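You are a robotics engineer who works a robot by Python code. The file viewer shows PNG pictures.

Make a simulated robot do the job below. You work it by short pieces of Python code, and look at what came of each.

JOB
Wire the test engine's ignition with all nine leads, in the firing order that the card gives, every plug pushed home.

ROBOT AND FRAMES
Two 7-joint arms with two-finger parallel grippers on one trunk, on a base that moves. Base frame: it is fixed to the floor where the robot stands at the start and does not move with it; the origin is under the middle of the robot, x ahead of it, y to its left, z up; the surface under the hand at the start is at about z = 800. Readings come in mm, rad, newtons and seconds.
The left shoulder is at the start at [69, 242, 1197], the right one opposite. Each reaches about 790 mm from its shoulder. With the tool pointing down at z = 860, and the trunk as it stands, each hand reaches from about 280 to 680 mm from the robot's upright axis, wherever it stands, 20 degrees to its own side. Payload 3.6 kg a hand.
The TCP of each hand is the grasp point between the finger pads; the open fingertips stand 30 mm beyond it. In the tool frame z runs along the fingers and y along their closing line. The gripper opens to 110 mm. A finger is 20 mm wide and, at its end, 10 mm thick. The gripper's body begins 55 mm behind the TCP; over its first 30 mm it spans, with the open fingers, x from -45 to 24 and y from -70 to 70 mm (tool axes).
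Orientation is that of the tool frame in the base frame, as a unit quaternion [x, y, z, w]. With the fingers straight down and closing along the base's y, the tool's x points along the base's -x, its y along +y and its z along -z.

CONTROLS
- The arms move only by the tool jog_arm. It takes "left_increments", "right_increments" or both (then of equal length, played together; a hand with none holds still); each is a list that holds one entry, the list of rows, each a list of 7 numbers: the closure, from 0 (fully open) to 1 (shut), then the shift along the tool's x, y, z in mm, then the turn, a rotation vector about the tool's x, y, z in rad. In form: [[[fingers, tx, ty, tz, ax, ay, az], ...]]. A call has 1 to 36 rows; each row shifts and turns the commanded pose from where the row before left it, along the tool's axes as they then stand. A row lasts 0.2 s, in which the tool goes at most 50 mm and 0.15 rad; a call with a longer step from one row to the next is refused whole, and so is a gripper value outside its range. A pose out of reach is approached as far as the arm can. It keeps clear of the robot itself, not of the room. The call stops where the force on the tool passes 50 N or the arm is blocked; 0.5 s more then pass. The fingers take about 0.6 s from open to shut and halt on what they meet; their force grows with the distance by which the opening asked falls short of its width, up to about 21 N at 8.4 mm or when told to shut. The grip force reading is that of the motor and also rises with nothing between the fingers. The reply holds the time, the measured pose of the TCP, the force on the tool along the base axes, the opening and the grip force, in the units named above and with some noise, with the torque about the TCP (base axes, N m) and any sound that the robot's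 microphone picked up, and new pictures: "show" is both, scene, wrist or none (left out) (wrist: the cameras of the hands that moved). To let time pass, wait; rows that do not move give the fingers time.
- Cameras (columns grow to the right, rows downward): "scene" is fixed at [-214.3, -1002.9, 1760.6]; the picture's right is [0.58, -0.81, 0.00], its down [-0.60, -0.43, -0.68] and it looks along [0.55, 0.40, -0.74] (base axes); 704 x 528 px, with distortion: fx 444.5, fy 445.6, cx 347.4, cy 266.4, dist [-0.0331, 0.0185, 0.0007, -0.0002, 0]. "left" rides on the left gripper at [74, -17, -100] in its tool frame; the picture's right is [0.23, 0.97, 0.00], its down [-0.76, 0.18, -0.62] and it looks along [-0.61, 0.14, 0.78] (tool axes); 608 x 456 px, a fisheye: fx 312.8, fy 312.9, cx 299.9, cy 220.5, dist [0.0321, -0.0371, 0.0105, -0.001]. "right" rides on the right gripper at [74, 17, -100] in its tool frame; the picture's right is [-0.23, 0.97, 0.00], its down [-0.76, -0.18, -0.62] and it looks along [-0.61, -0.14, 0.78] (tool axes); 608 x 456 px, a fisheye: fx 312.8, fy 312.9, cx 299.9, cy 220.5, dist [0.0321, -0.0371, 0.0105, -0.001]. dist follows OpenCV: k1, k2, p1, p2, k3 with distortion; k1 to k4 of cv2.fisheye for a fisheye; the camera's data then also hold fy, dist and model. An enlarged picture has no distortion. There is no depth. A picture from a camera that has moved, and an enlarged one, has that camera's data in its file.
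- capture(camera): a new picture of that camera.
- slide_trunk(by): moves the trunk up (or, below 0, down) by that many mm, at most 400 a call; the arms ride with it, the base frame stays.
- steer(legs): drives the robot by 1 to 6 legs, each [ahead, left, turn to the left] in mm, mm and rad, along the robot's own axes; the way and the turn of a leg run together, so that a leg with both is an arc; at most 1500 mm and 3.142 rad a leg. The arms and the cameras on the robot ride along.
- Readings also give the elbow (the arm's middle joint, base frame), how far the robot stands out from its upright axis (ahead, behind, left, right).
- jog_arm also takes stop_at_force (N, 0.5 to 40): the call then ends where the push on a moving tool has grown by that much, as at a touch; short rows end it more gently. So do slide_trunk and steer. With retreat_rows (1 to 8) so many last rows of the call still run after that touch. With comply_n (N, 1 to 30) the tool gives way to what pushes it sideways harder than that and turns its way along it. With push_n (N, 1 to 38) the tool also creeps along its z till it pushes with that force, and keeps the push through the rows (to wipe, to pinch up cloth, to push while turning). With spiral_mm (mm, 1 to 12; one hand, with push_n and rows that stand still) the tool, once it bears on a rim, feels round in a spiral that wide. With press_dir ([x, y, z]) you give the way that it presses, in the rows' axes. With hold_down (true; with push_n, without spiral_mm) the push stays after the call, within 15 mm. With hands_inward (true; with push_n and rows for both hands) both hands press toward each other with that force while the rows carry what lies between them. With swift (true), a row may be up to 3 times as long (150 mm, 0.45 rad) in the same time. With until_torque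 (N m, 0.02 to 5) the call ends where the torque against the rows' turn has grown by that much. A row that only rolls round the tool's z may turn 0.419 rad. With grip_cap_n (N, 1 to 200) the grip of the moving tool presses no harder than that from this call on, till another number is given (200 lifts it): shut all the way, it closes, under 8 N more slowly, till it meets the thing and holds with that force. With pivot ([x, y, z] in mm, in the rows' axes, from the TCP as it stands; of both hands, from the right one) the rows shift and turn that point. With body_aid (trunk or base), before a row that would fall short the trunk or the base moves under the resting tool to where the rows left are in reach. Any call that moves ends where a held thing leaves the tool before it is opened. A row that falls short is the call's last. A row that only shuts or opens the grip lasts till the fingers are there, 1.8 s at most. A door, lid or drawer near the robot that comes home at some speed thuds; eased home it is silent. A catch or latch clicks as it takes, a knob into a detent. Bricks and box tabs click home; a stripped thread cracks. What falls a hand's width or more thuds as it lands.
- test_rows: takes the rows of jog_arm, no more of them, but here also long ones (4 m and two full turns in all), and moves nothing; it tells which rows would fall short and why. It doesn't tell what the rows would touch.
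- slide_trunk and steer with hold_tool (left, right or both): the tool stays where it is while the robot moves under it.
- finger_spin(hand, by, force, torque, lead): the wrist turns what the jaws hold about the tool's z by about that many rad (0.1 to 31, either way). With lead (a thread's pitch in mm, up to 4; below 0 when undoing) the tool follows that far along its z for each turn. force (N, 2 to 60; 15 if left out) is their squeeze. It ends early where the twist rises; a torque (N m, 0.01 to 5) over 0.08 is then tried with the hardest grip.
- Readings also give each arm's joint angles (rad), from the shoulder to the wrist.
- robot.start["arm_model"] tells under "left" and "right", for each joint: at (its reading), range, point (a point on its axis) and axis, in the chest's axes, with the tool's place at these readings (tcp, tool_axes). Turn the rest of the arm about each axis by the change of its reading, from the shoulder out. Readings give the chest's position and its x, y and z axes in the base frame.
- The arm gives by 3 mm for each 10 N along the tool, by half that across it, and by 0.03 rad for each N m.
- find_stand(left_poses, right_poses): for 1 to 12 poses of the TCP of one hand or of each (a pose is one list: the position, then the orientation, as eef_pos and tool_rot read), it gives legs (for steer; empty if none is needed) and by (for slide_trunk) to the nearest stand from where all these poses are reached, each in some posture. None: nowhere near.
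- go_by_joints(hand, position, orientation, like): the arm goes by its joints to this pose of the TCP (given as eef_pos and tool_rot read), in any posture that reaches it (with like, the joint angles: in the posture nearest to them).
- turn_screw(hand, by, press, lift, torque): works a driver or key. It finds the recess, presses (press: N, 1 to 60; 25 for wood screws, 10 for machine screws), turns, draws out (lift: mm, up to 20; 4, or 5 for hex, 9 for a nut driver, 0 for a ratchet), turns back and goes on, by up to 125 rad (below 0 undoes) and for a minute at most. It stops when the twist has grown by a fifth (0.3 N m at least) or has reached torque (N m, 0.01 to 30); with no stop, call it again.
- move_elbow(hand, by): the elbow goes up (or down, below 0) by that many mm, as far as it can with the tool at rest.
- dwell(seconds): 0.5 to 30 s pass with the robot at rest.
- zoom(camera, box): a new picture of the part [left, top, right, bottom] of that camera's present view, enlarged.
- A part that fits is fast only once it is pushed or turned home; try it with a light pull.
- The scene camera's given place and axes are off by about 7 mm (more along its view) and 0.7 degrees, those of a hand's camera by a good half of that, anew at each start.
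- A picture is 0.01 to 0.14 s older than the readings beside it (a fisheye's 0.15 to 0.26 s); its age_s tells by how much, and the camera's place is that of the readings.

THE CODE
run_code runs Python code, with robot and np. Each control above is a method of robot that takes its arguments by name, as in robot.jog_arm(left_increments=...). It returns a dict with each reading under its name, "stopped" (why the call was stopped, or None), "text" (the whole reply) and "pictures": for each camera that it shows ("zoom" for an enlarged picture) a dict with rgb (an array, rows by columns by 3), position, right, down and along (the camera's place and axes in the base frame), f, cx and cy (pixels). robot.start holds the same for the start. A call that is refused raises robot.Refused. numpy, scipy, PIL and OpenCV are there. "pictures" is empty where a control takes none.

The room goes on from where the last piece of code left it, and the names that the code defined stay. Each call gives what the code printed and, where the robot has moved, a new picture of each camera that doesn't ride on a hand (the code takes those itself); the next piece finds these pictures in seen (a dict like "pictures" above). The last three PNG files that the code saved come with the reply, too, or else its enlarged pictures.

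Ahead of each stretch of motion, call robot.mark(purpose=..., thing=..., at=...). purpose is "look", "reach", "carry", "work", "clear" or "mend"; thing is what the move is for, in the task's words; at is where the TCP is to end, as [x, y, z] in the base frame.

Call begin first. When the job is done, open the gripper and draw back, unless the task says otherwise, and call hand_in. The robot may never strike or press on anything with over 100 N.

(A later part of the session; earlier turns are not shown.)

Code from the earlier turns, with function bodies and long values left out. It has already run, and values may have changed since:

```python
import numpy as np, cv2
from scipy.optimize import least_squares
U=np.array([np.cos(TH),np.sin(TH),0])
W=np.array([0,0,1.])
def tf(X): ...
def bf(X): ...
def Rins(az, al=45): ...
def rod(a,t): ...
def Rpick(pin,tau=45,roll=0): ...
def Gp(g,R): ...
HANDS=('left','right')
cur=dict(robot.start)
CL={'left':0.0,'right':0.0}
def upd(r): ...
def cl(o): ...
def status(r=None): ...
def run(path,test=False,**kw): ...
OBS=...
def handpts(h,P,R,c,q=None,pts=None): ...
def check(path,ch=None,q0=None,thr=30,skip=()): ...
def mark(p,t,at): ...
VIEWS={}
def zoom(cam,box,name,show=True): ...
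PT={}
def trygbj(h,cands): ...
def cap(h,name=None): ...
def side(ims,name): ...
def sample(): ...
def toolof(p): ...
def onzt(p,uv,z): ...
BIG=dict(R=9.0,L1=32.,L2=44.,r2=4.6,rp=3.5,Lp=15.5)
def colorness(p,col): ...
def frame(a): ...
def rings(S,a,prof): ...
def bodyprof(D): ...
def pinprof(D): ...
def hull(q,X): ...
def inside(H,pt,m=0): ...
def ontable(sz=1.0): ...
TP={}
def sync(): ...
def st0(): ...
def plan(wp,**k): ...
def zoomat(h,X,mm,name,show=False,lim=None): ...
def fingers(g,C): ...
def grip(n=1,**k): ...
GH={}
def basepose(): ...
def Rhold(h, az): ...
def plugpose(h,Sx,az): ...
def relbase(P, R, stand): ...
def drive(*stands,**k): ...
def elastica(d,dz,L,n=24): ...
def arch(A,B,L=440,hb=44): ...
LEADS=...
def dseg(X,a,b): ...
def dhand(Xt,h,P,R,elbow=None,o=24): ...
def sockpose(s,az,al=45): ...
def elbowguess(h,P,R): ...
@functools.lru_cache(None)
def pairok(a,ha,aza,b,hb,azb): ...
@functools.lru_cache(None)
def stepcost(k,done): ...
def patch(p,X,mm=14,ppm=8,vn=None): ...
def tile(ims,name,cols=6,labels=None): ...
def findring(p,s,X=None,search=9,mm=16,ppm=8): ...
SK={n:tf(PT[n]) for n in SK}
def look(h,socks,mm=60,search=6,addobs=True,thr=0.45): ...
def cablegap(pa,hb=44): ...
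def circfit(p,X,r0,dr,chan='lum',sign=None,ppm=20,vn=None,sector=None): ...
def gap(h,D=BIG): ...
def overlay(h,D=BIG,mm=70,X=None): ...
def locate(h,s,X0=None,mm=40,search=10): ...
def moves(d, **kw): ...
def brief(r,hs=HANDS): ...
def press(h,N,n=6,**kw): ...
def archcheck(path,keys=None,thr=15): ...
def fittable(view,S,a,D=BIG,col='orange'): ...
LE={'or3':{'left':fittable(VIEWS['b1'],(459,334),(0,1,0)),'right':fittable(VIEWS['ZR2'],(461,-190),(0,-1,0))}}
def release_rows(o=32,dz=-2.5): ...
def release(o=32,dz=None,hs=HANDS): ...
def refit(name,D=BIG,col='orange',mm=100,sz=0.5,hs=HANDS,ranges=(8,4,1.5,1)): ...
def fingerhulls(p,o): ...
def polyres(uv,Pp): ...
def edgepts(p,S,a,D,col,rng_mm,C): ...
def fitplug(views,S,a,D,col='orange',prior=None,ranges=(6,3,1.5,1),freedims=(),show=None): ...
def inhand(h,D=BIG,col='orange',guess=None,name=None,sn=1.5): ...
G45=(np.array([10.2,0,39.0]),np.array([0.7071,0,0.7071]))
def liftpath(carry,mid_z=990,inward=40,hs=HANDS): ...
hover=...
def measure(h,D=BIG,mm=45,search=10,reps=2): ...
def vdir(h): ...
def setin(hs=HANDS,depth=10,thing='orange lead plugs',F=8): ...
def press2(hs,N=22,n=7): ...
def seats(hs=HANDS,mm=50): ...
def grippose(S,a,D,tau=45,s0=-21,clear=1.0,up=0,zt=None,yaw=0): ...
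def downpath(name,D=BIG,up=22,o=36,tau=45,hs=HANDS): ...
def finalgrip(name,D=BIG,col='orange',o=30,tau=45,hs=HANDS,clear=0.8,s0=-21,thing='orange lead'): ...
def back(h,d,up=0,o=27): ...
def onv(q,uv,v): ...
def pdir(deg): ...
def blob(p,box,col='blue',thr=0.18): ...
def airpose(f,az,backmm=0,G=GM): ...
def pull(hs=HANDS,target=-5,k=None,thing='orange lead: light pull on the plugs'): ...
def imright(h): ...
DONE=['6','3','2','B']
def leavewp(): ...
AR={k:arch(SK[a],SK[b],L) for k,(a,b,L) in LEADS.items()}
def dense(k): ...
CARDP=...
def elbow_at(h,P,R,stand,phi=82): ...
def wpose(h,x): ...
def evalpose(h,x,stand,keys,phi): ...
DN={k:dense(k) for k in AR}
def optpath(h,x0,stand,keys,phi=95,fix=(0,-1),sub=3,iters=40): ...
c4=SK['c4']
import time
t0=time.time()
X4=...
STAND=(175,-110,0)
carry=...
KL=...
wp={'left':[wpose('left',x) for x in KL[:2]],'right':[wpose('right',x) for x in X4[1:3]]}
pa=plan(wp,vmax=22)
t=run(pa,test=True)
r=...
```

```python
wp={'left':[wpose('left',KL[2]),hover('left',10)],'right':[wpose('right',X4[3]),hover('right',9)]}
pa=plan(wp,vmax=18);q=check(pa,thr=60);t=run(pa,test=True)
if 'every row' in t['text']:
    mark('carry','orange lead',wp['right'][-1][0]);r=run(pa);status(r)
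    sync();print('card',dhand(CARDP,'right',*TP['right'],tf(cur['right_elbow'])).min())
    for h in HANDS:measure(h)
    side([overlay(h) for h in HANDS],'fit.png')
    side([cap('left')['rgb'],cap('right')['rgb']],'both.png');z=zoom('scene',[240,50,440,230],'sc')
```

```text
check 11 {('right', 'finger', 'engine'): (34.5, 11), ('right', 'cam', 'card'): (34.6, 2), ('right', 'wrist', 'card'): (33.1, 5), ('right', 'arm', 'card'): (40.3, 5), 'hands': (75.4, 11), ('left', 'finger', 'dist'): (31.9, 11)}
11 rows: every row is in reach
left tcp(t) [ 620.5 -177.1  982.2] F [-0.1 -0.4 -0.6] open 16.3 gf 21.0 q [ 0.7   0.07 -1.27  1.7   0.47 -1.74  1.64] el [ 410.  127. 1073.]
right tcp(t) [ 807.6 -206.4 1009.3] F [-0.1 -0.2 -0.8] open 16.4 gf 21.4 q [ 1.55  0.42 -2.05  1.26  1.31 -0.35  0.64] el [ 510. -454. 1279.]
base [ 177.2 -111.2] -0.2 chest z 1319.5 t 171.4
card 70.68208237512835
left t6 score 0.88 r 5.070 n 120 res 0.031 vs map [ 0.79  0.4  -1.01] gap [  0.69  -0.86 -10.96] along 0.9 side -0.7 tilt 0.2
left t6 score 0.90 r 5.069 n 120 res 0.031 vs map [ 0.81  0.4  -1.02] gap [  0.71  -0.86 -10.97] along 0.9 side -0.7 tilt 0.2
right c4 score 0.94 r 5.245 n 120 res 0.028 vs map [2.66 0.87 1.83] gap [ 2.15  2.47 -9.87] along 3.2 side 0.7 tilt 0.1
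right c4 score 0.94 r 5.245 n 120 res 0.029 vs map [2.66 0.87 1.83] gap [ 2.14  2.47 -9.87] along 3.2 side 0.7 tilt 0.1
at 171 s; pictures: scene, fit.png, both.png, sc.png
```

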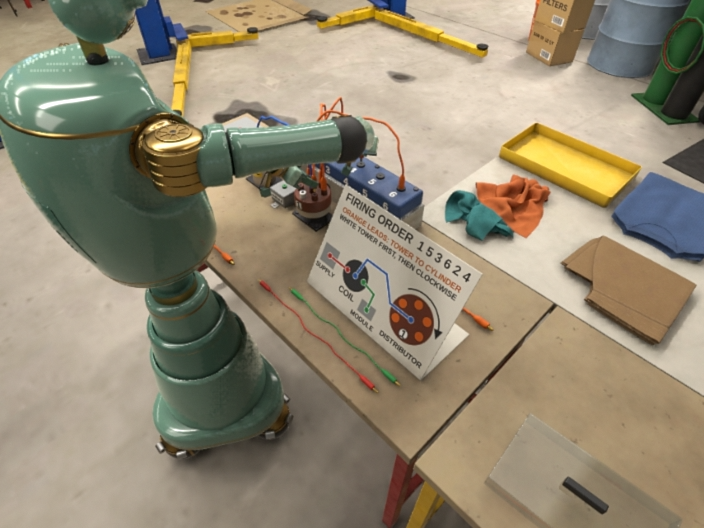

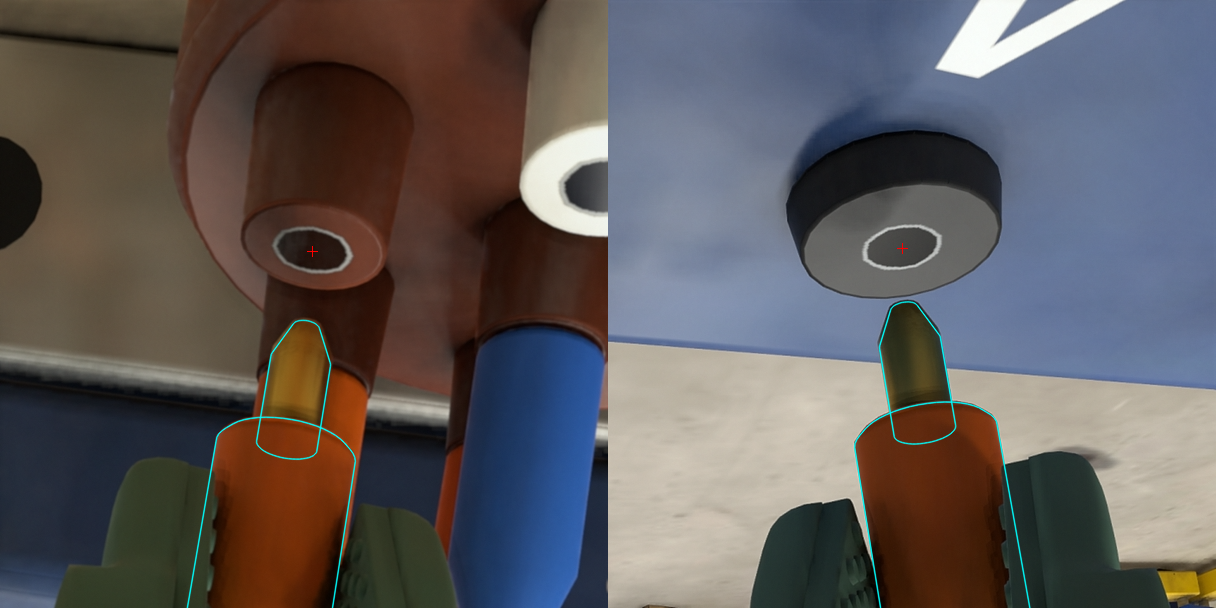

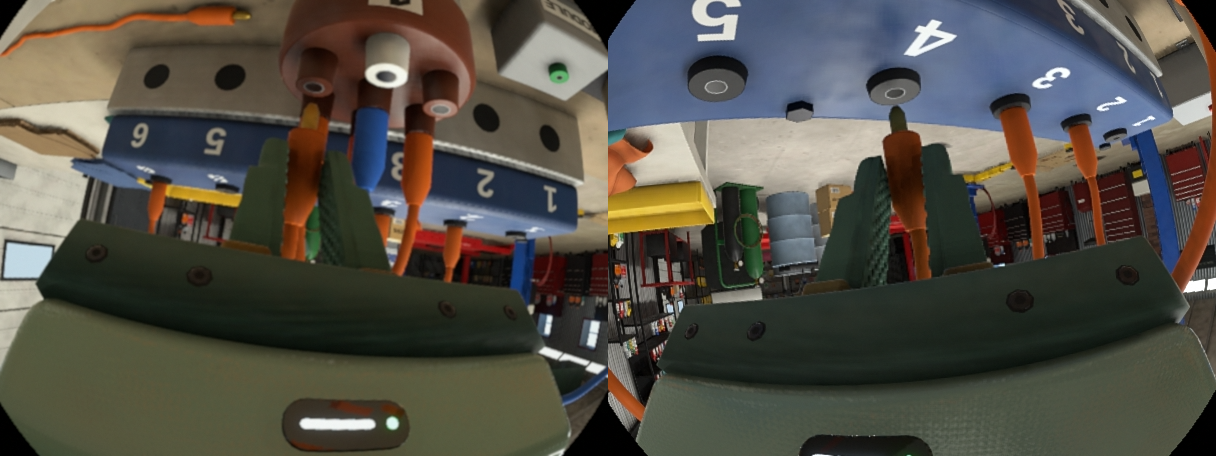

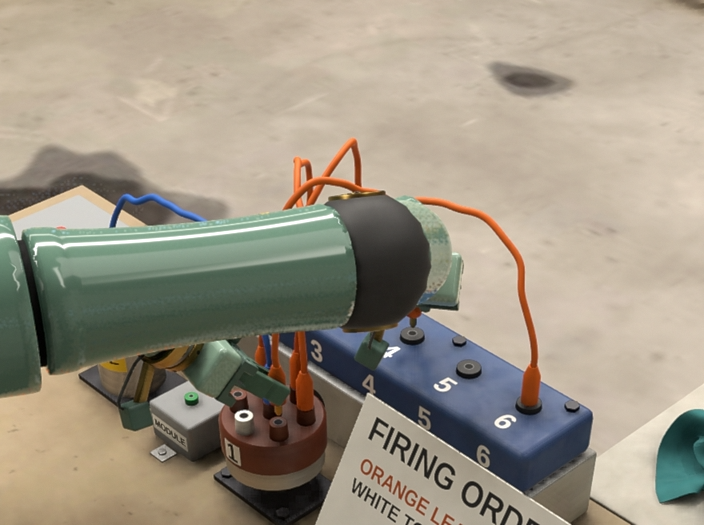

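```python
BIAS={'left':0.7,'right':1.9}
r=setin()
if not r['stopped']:
    r=press2(HANDS)
    if r['text'].count('snap')==2:r=pull()
seats()
```

```text
stopped: stopped in row 5 (left hand): the force on the tool changed by as much as was asked; the commanded pose now lies on the row's line, as far along as the tool got
  left tcp [ 619.3 -177.   969.1] F [-3.6 -0.  -0.6] meanF None M [0.02, 0.16, -0.04] open 16.3
  right tcp [ 808.6 -202.8  996.5] F [ 0.1  0.3 -0.3] meanF None M [0.03, -0.01, -0.01] open 16.4
  > left joints allow a turn about the tool's z of: [5.76, -1.396]
  > right joints allow a turn about the tool's z of: [2.618, -5.585]
  > stopped in row 5 (left hand): the force on the tool changed by as much as was asked; the commanded pose now lies on the row's line, as far along as the tool got
   left along force -3.5 side -0.8
   right along force 0.3 side 0.2
at 173 s; pictures: scene, seat.png
```

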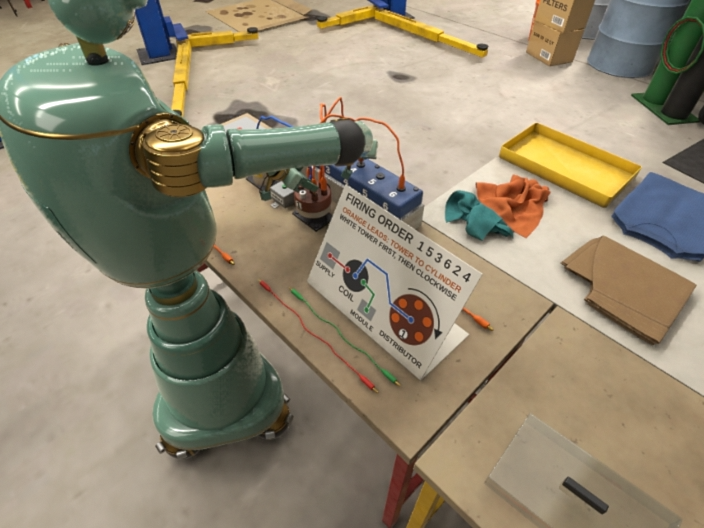

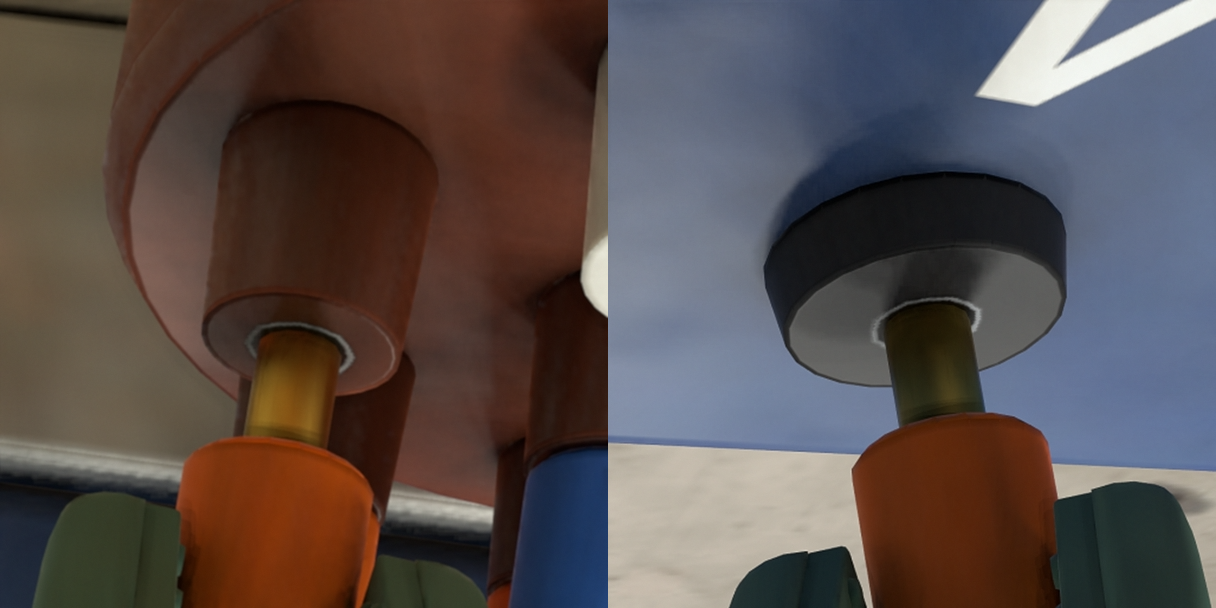

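```python
mark('work','orange lead plugs',TP['right'][0]-12*W)
r=moves({'left':[-1.2*vdir('left')-0.5*W,-3*W,-3*W],'right':[-0.5*W,-3*W,-3*W]},stop_at_force=12);brief(r)
r=press2(HANDS)
if r['text'].count('snap')==2:r=pull()
seats()
```

```text
stopped: None
  left tcp [ 618.9 -176.9  964.7] F [ 0.2 -0.9  2.8] meanF None M [-0.05, -0.04, 0.03] open 16.3
  right tcp [ 808.1 -203.9  989.4] F [-2.1  1.4  3.4] meanF None M [0.13, -0.02, 0.09] open 16.4
  > left joints allow a turn about the tool's z of: [5.76, -1.396]
  > right joints allow a turn about the tool's z of: [2.618, -5.76]
stopped: None
  left tcp [ 616.7 -176.5  955. ] F [ 1.3  0.7 21.6] meanF [ 1.   0.1 12.2] M [-0.13, -0.34, -0.05] open 16.3
  right tcp [ 808.7 -204.6  983.2] F [-4.5 -0.7 21.1] meanF [-2.   0.5 13.6] M [0.21, -0.24, 0.06] open 16.4
  > left joints allow a turn about the tool's z of: [5.76, -1.396]
  > right joints allow a turn about the tool's z of: [2.793, -5.934]
  > heard: snap, snap
stopped: None
  left tcp [ 619.  -177.2  955.5] F [-0.2 -3.  -7. ] meanF [-0.  -2.9 -5.6] M [-0.09, 0.12, -0.03] open 16.3
  right tcp [ 809.6 -203.1  984.1] F [-0.7  2.2 -7.8] meanF [ 0.5  3.  -7.9] M [0.05, 0.1, 0.07] open 16.4
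  > left joints allow a turn about the tool's z of: [5.76, -1.396]
  > right joints allow a turn about the tool's z of: [2.618, -5.76]
{'left': 2.2, 'right': 1.75}
rise {'left': 0.5, 'right': 0.9}
at 177 s; pictures: scene, seat.png
```

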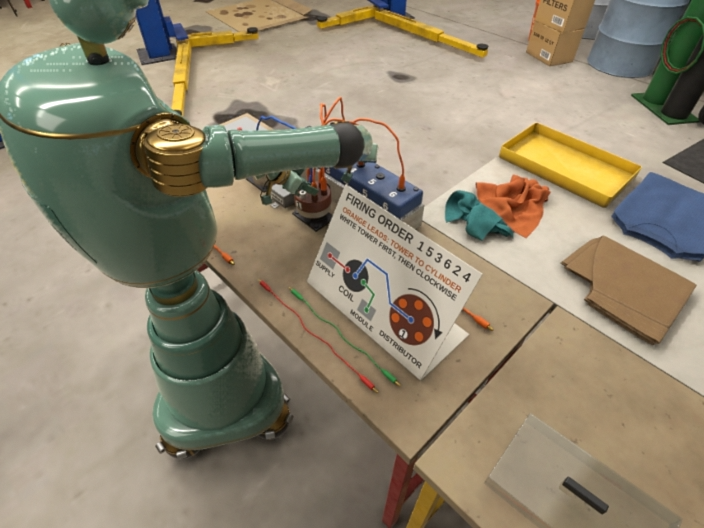

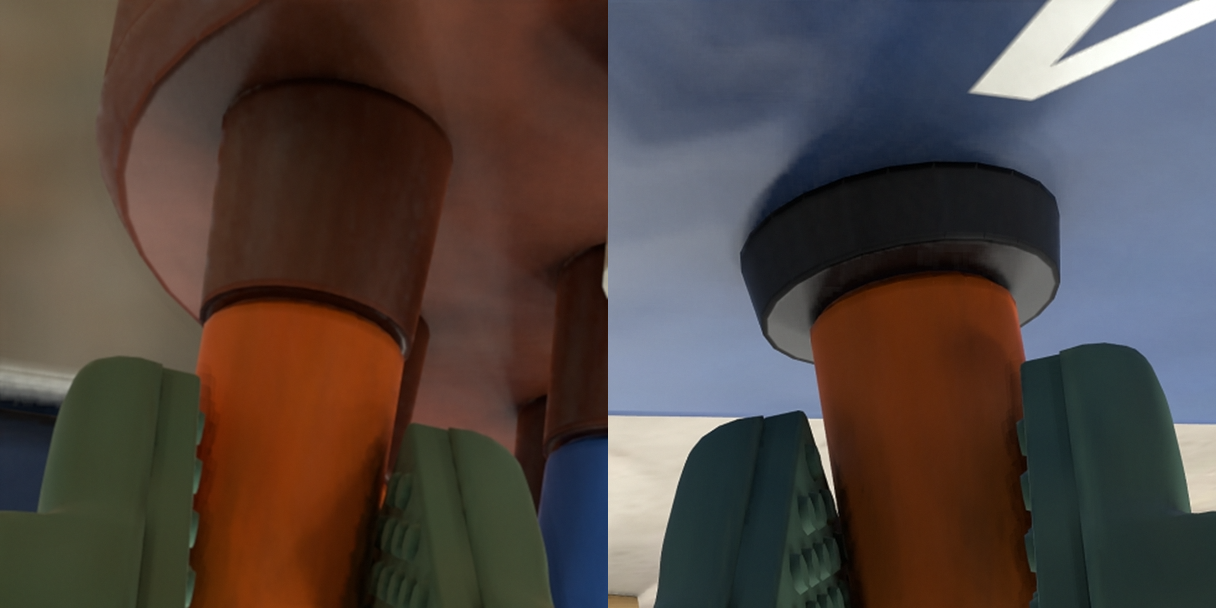

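```python
DONE=['6','3','2','B','4']
LE['or1']={'left':fittable(VIEWS['l2'],(342,383),(0,1,0)),'right':fittable(VIEWS['ZR2'],(342,-137),(0,-1,0))}
YAW={'left':0,'right':0};NEXT=(30,110,0)
mark('clear','orange lead',wpose('right',X4[1])[0]);r=release(26);brief(r)
sync()
wp={'left':[back('left',35,0,26),(*wpose('left',[575,-130,1000,18,0]),cl(26)),(*wpose('left',KL[1]),cl(26)),(*wpose('left',KL[0]),cl(26))],
    'right':[(*wpose('right',[800,-209,953,-38,0]),cl(26)),(*wpose('right',[775,-222,966,-39,-2]),cl(26)),(*wpose('right',X4[2]),cl(26)),(*wpose('right',X4[1]),cl(26))]}
pa=plan(wp,vmax=[14,20,22,24]);q=check(pa,thr=60);archcheck({h:pa[h][4:] for h in HANDS},keys=DONE,thr=30);t=run(pa,test=True)
if 'every row' in t['text']:
    r=run(pa);status(r);side([cap('left')['rgb'],cap('right')['rgb']],'both.png');z=zoom('scene',[240,50,440,230],'sc')
```

```text
[340.6  386.72 808.89] [-0.01  1.   -0.  ] 142 0.15
[ 343.03 -138.12  808.83] [ 0. -1.  0.] 141 0.25
stopped: None
  left tcp [ 619.3 -176.5  954.1] F [0.2 0.2 0.5] meanF None M [0.01, -0.01, -0.01] open 26.2
  right tcp [ 809.4 -204.1  984.7] F [-0.1 -0.3 -1.4] meanF None M [0.02, 0.0, 0.02] open 26.5
  > left joints allow a turn about the tool's z of: [5.76, -1.396]
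  > right joints allow a turn about the tool's z of: [2.618, -5.934]
check 16 {('left', 'finger', 'dist'): (7.5, 0), ('right', 'finger', 'engine'): (11.7, 0), ('right', 'arm', 'card'): (32.6, 7), 'hands': (78.3, 0), ('right', 'wrist', 'card'): (25.3, 8), ('right', 'cam', 'card'): (32.5, 11), ('right', 'body', 'card'): (37.0, 16)}
arches {('left', 'B'): (29.3, 0, [657.0, -148.0, 956.0]), ('left', '4'): (18.5, 0, [638.0, -181.0, 956.0]), ('right', '6'): (3.1, 0, [714.0, -179.0, 1084.0]), ('right', '2'): (18.2, 5, [687.0, -169.0, 1072.0]), ('right', '4'): (2.3, 8, [659.0, -182.0, 1106.0])}
16 rows: every row is in reach
left tcp(t) [ 554.3    0.8 1094.4] F [0.8 0.2 0.3] open 26.2 gf 0.0 q [ 0.68  0.82 -0.95  2.48  1.02 -1.59  1.19] el [ 366.  344. 1142.]
right tcp(t) [ 651.1 -242.9 1062.2] F [0.1 0.9 0.2] open 26.5 gf 0.1 q [ 1.42  0.83 -1.75  2.13  0.84 -1.14  1.53] el [ 440. -560. 1268.]
base [ 177.2 -111.2] -0.2 chest z 1319.5 t 181.6
at 182 s; pictures: scene, both.png, sc.png
```

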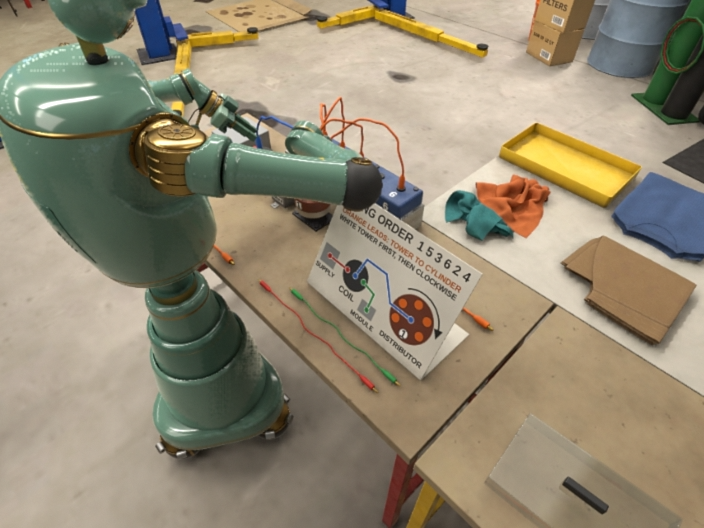

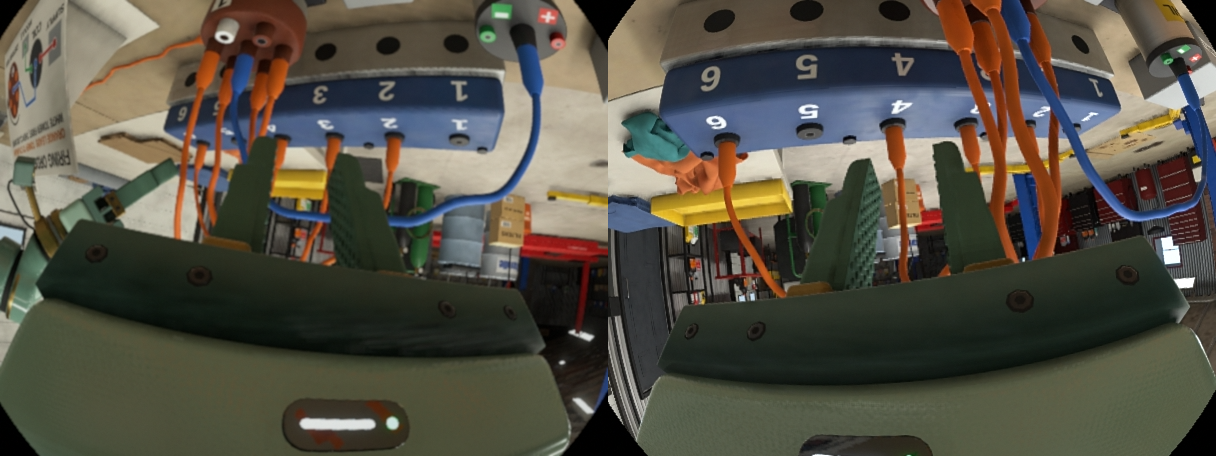

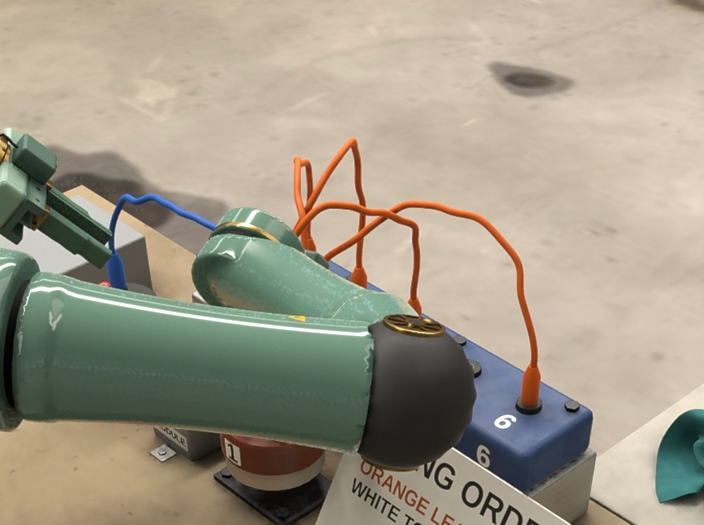

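```python
pre={h:relbase(*grippose(LE['or1'][h]['S'],LE['or1'][h]['a'],BIG,tau=20,up=245),NEXT) for h in HANDS}
wp={'left':[(0.6*TP['left'][0]+0.4*pre['left'][0],Rins(60,25),cl(34)),(*pre['left'],cl(40))],'right':[(*wpose('right',[600,-242,1055,-24,0]),cl(30)),(*pre['right'],cl(40))]}
sync();wp['left'][0]=(0.7*TP['left'][0]+0.3*pre['left'][0],Rins(50,35),cl(30))
pa=plan(wp,vmax=[30,38]);q=check(pa,thr=60);archcheck(pa,thr=40);t=run(pa,test=True)
if 'every row' in t['text']:
    mark('reach','orange lead',grippose(LE['or1']['right']['S'],LE['or1']['right']['a'],BIG)[0]);r=run(pa);brief(r)
    if not r['stopped']:
        r=drive(NEXT);status(r);side(refit('or1'),'fit.png')
        pa=downpath('or1');check(pa);run(pa,test=True);z=zoom('scene',[240,70,440,230],'sc5')
```

```text
check 18 {('right', 'body', 'card'): (33.6, 1), 'hands': (161.9, 0), ('right', 'finger', 'card'): (50.2, 11)}
arches {('right', '2'): (32.0, 0, [680.0, -177.0, 1037.0]), ('right', '4'): (26.7, 2, [640.0, -181.0, 1055.0])}
18 rows: every row is in reach
stopped: None
  left tcp [ 489.1  144.2 1076.8] F [-0.7 -0.5 -0.4] meanF None M [0.0, -0.01, 0.01] open 40.4
  right tcp [ 491.8 -338.4 1081.1] F [ 0.5 -0.  -0.3] meanF None M [-0.05, 0.02, 0.02] open 39.5
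  > left joints allow a turn about the tool's z of: [4.014, -2.443]
  > right joints allow a turn about the tool's z of: [2.618, -4.189]
left tcp(t) [ 344.9  363.8 1075.9] F [ 0.4 -0.5  0.4] open 40.4 gf 0.2 q [ 1.36  0.91 -1.53  2.36  2.24 -2.46  0.82] el [ 279.  581. 1264.]
right tcp(t) [ 347.2 -119.1 1080.1] F [ 0.5 -0.2  0.2] open 39.5 gf 0.2 q [ 1.87  0.74 -2.07  2.32  2.08 -1.89  0.59] el [ 312. -321. 1363.]
base [ 29.9 113.6] -0.3 chest z 1318.4 t 188.2
left plug [341.73 386.62 809.07] [ 0.  1. -0.] 147 0.18 change [ 1.13 -0.11  0.19]
right plug [ 345.55 -139.83  809.08] [ 0. -1. -0.] 147 0.21 change [ 2.52 -1.71  0.24]
check 10 {'hands': (71.5, 10), ('left', 'finger', 'table'): (23.0, 10), ('right', 'finger', 'table'): (23.0, 10)}
10 rows: every row is in reach
at 188 s; pictures: scene, fit.png, sc5.png
```

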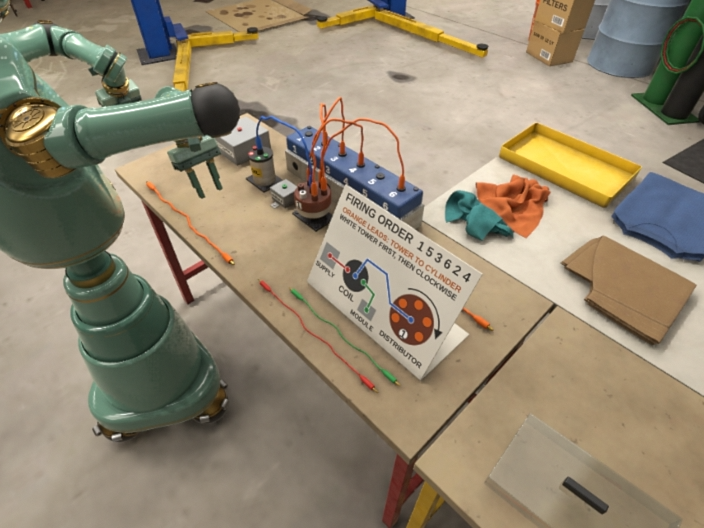

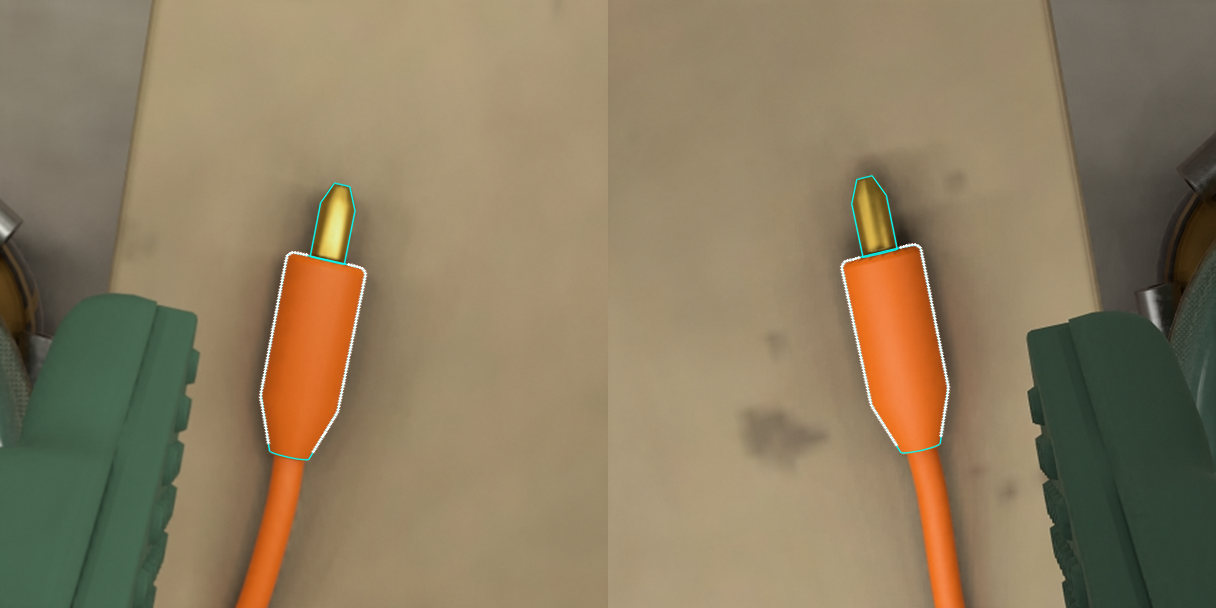

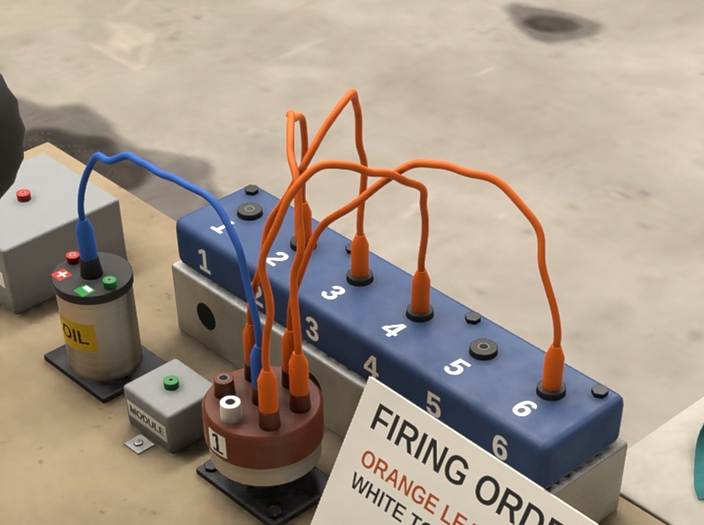

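```python
mark('reach','orange lead',pa['right'][-1][0]);r=run(pa);brief(r)
if not r['stopped']:r=finalgrip('or1',o=30)
STAND=(175,-150,0);c5=SK['c5']
for az in(5,0,-5,-10,-15,-20):
    dc,do,da,_,_=evalpose('right',[*c5,az,0],STAND,DONE,98);print(az,round(dc),{k:round(da[k].min()) for k in('6','4')})
X5=optpath('right',[[610,-245,1055,-18,0],[675,-255,1030,-10,0],[730,-270,995,-5,0],[780,-275,975,-5,0],[c5[0],c5[1],c5[2]+25,-8,0]],STAND,['6','4'],phi=98,iters=25)
```

```text
stopped: None
  left tcp [344.  349.4 852.8] F [-0.   0.1  0.2] meanF None M [0.01, 0.02, 0.04] open 36.9
  right tcp [ 345.1 -104.8  850. ] F [ 0.   0.3 -1. ] meanF None M [-0.01, -0.01, -0.01] open 36.9
  > left joints allow a turn about the tool's z of: [3.84, -2.094]
  > right joints allow a turn about the tool's z of: [2.269, -3.84]
left plug [341.72 384.92 807.79] [-0.  1. -0.] 146 0.14 change [-0.01 -1.7  -1.29]
right plug [ 343.09 -137.2   808.21] [ 0. -1. -0.] 148 0.18 change [-2.46  2.63 -0.87]
left step [ -0.26  -0.66 -23.77]
right step [ -0.2    1.69 -19.85]
stopped: stopped in row 4 (left hand): the force on the tool changed by as much as was asked; the commanded pose now lies on the row's line, as far along as the tool got
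  left tcp [343.7 347.9 828.1] F [-0.3  1.4  3.3] meanF None M [0.06, 0.05, -0.02] open 29.7
  right tcp [ 344.2 -103.5  829.8] F [-0.3 -0.4  0.1] meanF None M [0.01, 0.02, 0.04] open 29.6
  > left joints allow a turn about the tool's z of: [3.665, -2.269]
  > right joints allow a turn about the tool's z of: [2.269, -3.665]
  > stopped in row 4 (left hand): the force on the tool changed by as much as was asked; the commanded pose now lies on the row's line, as far along as the tool got
5 39 {'6': 14, '4': 19}
0 35 {'6': 19, '4': 26}
-5 31 {'6': 13, '4': 32}
-10 29 {'6': 7, '4': 39}
-15 28 {'6': 0, '4': 45}
-20 30 {'6': -4, '4': 51}
[ 610. -245. 1055.  -18.    0.] card 68 obs 133 {'6': 109, '4': 50}
[ 643. -244. 1043.  -17.    1.] card 42 obs 117 {'6': 79, '4': 37}
[ 677. -244. 1031.  -17.    1.] card 36 obs 101 {'6': 58, '4': 37}
[ 703. -249. 1016.  -16.    1.] card 37 obs 72 {'6': 59, '4': 11}
[ 730. -255. 1000.  -15.   -0.] card 41 obs 44 {'6': 36, '4': 12}
[ 754. -260.  989.  -14.   -1.] card 37 obs 29 {'6': 13, '4': 20}
[ 779. -266.  977.  -12.   -2.] card 37 obs 17 {'6': 11, '4': 33}
[ 802. -271.  974.  -10.   -1.] card 44 obs 14 {'6': 2, '4': 41}
[ 825. -275.  971.   -8.    0.] card 50 obs 11 {'6': 4, '4': 30}
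at 192 s; pictures: scene, down.png
```

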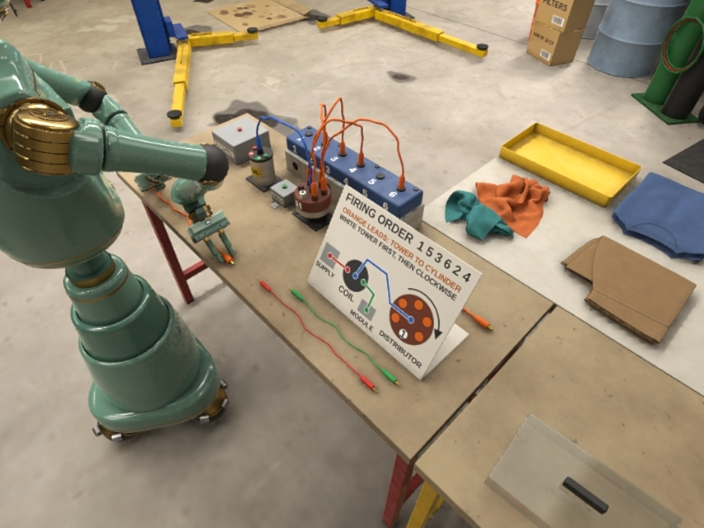

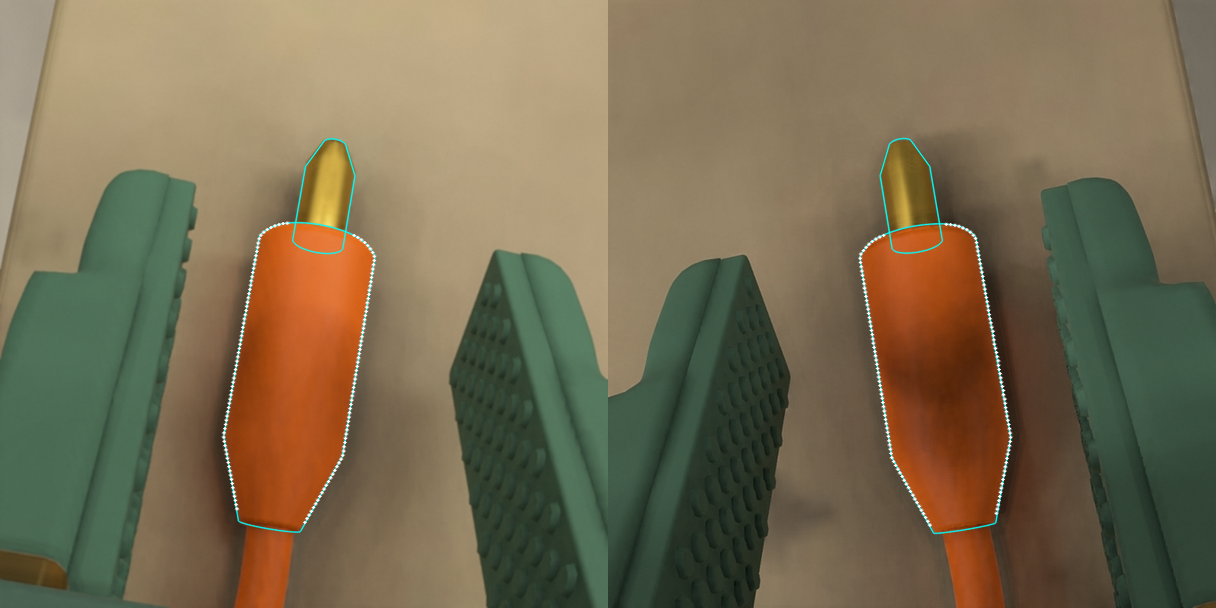

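```python
sync();mark('reach','orange lead',TP['right'][0])
r=upd(robot.jog_arm(left_increments=[[[1.0]+[float(x) for x in TP['left'][1].T@(1.2*W)]+[0,0,0],[1.0,0,0,0,0,0,0]]],right_increments=[[[1.0,0,0,0,0,0,0]]*2]));CL.update(left=1.,right=1.);brief(r)
side([inhand(h,guess=(np.array([10.6,0,39.2]),G45[1]))['ims'][0] for h in HANDS],'fit.png')
JOB={'left':('t2',12),'right':('c5',-7)}
carry={'left':relbase(*wpose('left',[572,0,1070,40,0]),STAND),'right':relbase(*wpose('right',[612,-243,1052,-19,0]),STAND)}
pa=liftpath(carry);check(pa,thr=45);archcheck(pa,thr=40);print(cablegap(pa));t=run(pa,test=True)
```

```text
stopped: None
  left tcp [342.9 348.5 830. ] F [-0.1 -0.7 -0.4] meanF None M [-0.03, -0.02, 0.04] open 16.4
  right tcp [ 344.8 -103.6  829.5] F [0.3 0.3 0.5] meanF None M [-0.01, 0.02, -0.01] open 16.2
  > left joints allow a turn about the tool's z of: [3.665, -2.269]
  > right joints allow a turn about the tool's z of: [2.269, -3.665]
left in hand: shoulder [11.9  -0.17 39.36] angle 44.9 0.1 tip [23.27 -0.14 50.76] 87 0.26
right in hand: shoulder [10.6   0.12 39.51] angle 44.9 0.1 tip [21.97  0.14 50.91] 85 0.22
check 22 {('left', 'finger', 'table'): (-0.6, 0), ('left', 'body', 'table'): (34.9, 0), ('right', 'finger', 'table'): (0.8, 0), ('right', 'body', 'table'): (35.8, 0), 'hands': (63.1, 2)}
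arches {}
[435, 434, 430, 423, 412, 402, 391, 382, 372, 363, 352, 340, 328, 318, 307, 297, 288, 279, 270, 262, 254, 249, 247]
22 rows: every row is in reach
at 193 s; pictures: scene, fit.png
```

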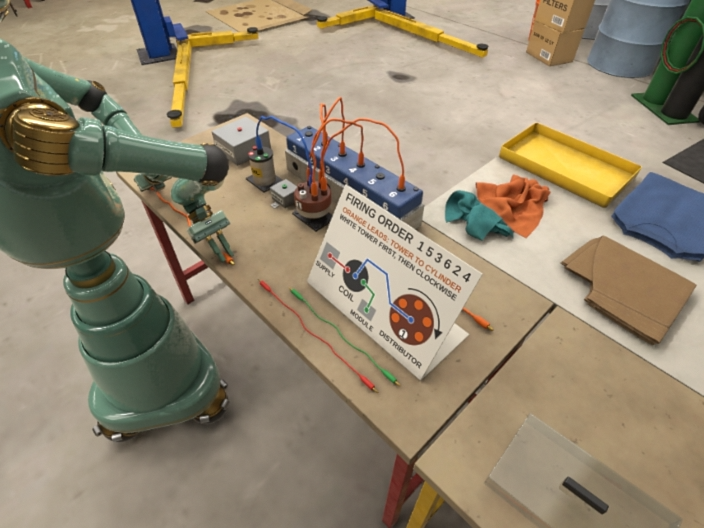

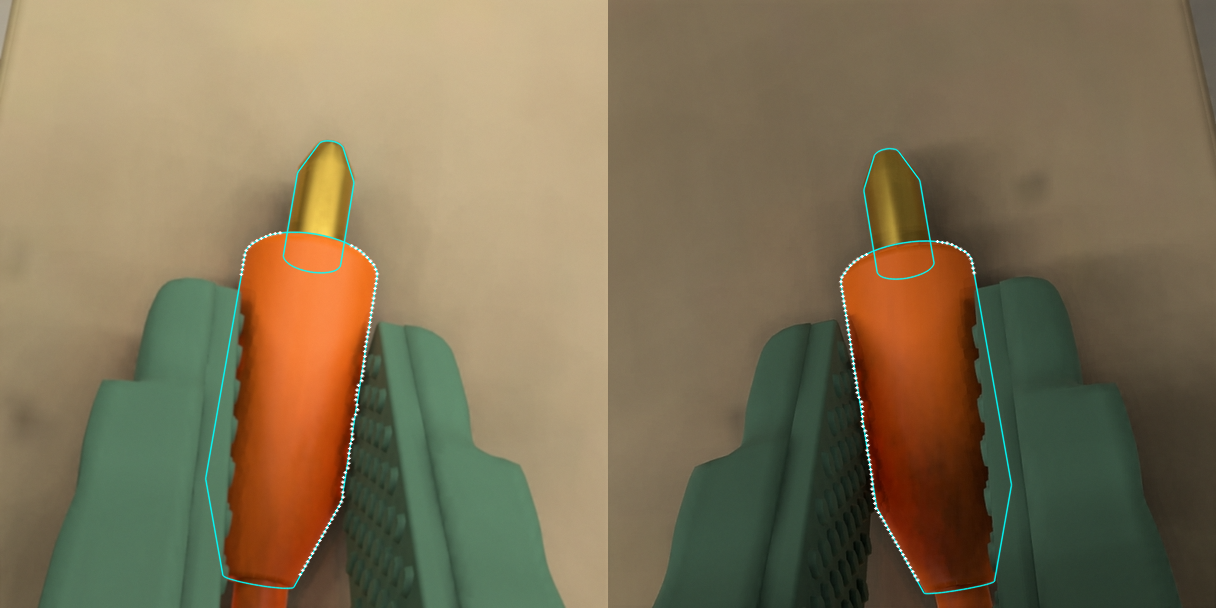

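```python
mark('carry','orange lead',plugpose('right',PT['c5'],-7)[0]);r=run(pa);brief(r)
if not r['stopped']:
    r=drive(STAND);status(r)
    b=tf(basepose()[0]);sync();want=elbow_at('right',*TP['right'],b,100)[2];dzz=want-cur['right_elbow'][2];print('elbow up',dzz)
    if dzz>25:r=upd(robot.move_elbow(hand='right',by=float(dzz)));status(r)
    side([inhand(h)['ims'][0] for h in HANDS],'fit.png')
    KL=[[578,-20,1065,35,0],[595,-65,1045,28,0],[615,-100,995,18,0]]
    wp={'left':[wpose('left',x) for x in KL]+[hover('left',10)],'right':[wpose('right',x) for x in X5[1:4]]+[hover('right',9)]}
    pa=plan(wp,vmax=20);q=check(pa,thr=60);archcheck(pa,thr=30);print(cablegap(pa));run(pa,test=True)
    print([round(dhand(CARDP,'right',P,R,elbow_at('right',P,R,b,98)).min()) for P,R,_ in pa['right']])
```

```text
stopped: None
  left tcp [ 414.9  275.1 1107.5] F [ 0.2  0.  -0.3] meanF None M [0.03, 0.01, 0.02] open 16.4
  right tcp [ 447.    12.4 1090.5] F [-0.3 -0.2 -1.1] meanF None M [0.01, -0.01, -0.01] open 16.2
  > left joints allow a turn about the tool's z of: [4.189, -2.094]
  > right joints allow a turn about the tool's z of: [2.269, -5.585]
left tcp(t) [ 557.5   22.4 1107.4] F [-1.2 -0.7 -0.7] open 16.4 gf 21.4 q [ 0.87  1.14 -1.07  2.47  1.12 -1.18  0.96] el [ 337.  371. 1222.]
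right tcp(t) [ 587.  -242.1 1091. ] F [ 0.8 -0.4  0. ] open 16.2 gf 21.3 q [ 1.19  0.74 -1.49  2.36  0.95 -1.68  1.8 ] el [ 433. -573. 1214.]
base [ 173.4 -139.9] -0.6 chest z 1319.9 t 200.2
elbow up 92.37066909746545
left tcp(t) [ 558.    20.7 1107.6] F [-0.2 -0.1  0.1] open 16.4 gf 21.3 q [ 0.87  1.14 -1.07  2.47  1.12 -1.18  0.96] el [ 338.  372. 1224.]
right tcp(t) [ 588.9 -242.9 1090.6] F [ 0.   0.4 -0.1] open 16.2 gf 20.7 q [ 1.62  0.7  -1.94  2.36  0.91 -1.48  2.04] el [ 465. -566. 1304.]
base [ 173.3 -139.7] -0.6 chest z 1318.5 t 201.6
left in hand: shoulder [12.11 -0.18 38.66] angle 45.2 0.6 tip [23.53 -0.01 50.01] 61 0.28
right in hand: shoulder [10.56  0.07 39.88] angle 45.1 -0.1 tip [21.95  0.02 51.25] 75 0.24
check 15 {'hands': (99.6, 12), ('right', 'body', 'card'): (33.8, 4), ('right', 'wrist', 'card'): (36.1, 11), ('right', 'cam', 'card'): (51.4, 10), ('right', 'finger', 'engine'): (32.9, 15), ('right', 'arm', 'card'): (43.2, 12), ('left', 'finger', 'dist'): (32.2, 15)}
arches {('left', 'B'): (12.6, 15, [657.0, -148.0, 956.0]), ('left', '3'): (20.8, 15, [676.0, -115.0, 956.0]), ('right', '4'): (7.2, 7, [670.0, -183.0, 1121.0]), ('right', '6'): (5.0, 15, [813.0, -339.0, 1077.0])}
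[249, 249, 247, 246, 246, 245, 241, 238, 236, 234, 233, 234, 237, 241, 245, 247]
15 rows: every row is in reach
[70, 66, 54, 41, 34, 34, 36, 38, 40, 37, 37, 38, 41, 44, 47, 49]
at 202 s; pictures: scene, fit.png
```

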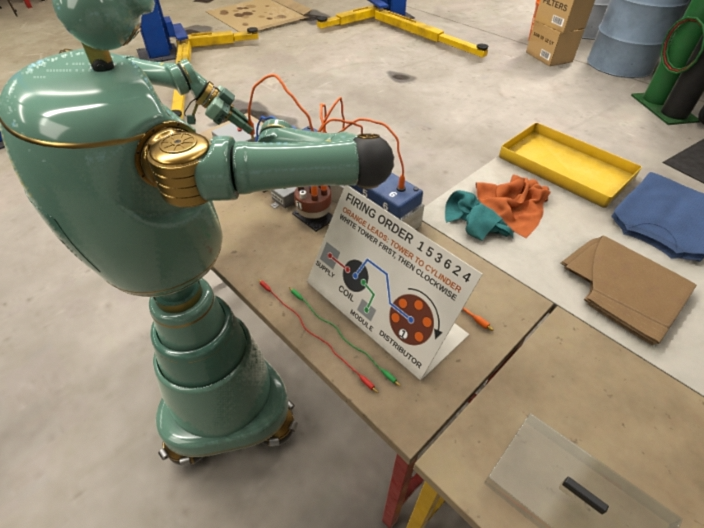

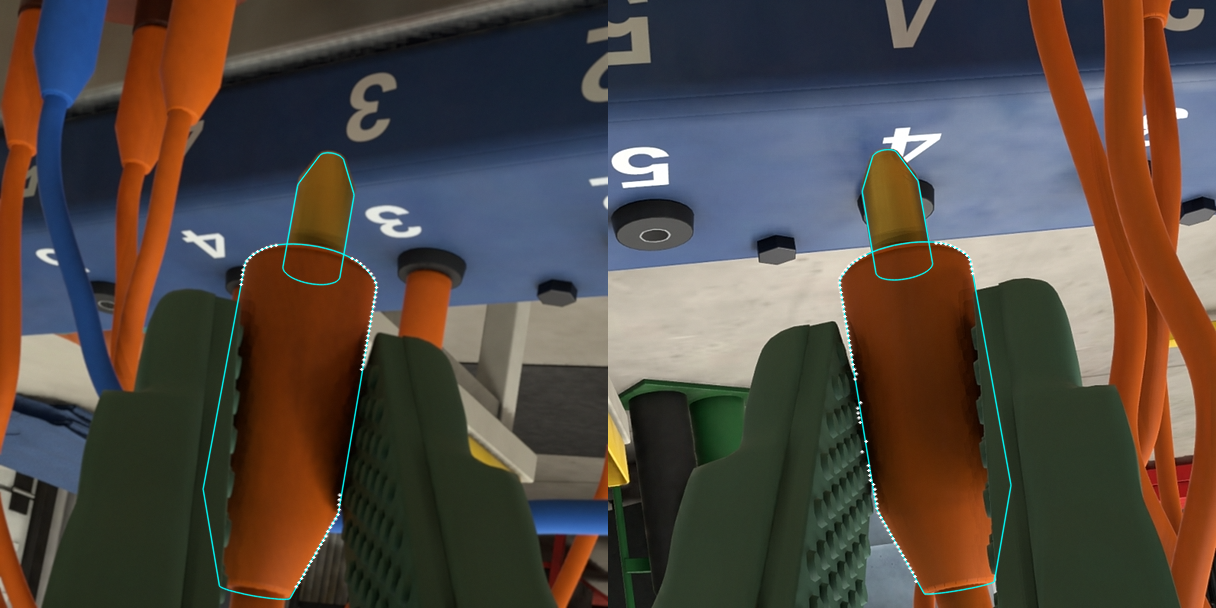

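```python
GH['left']=(np.array([12.0,-0.17,39.0]),G45[1].copy())
wp={'left':[wpose('left',x) for x in KL]+[hover('left',10)],'right':[wpose('right',x) for x in X5[1:4]]+[hover('right',9)]}
pa=plan(wp,vmax=18)
mark('carry','orange lead',wp['right'][-1][0]);r=run(pa);status(r)
sync();print('card',dhand(CARDP,'right',*TP['right'],tf(cur['right_elbow'])).min())
for h in HANDS:measure(h)
side([overlay(h) for h in HANDS],'fit.png')
side([cap('left')['rgb'],cap('right')['rgb']],'both.png');z=zoom('scene',[240,50,440,230],'sc')
```

```text
left tcp(t) [ 620.2 -113.   982.5] F [-0.8 -0.3 -0.4] open 16.4 gf 21.0 q [ 0.74  0.39 -1.28  1.94  0.56 -1.68  1.67] el [ 409.  190. 1092.]
right tcp(t) [ 803.7 -276.2 1004.1] F [ 0.4  0.9 -0.5] open 16.2 gf 20.7 q [ 1.48  0.43 -1.93  1.37  0.86 -0.87  1.62] el [ 497. -490. 1266.]
base [ 173.3 -139.7] -0.6 chest z 1319.6 t 205.3
card 52.23757984820665
left t2 score 0.92 r 5.076 n 120 res 0.027 vs map [ 1.49  0.23 -0.92] gap [  2.23   0.96 -12.14] along 2.0 side 1.4 tilt 0.3
left t2 score 0.93 r 5.077 n 120 res 0.028 vs map [ 1.49  0.23 -0.92] gap [  2.22   0.96 -12.14] along 2.0 side 1.4 tilt 0.3
right c5 score 0.95 r 5.223 n 120 res 0.030 vs map [3.24 0.02 1.43] gap [ 3.85 -1.15 -7.97] along 3.7 side -1.6 tilt 0.2
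right c5 score 0.94 r 5.223 n 120 res 0.030 vs map [3.24 0.02 1.43] gap [ 3.85 -1.15 -7.97] along 3.7 side -1.6 tilt 0.2
at 205 s; pictures: scene, fit.png, both.png, sc.png
```

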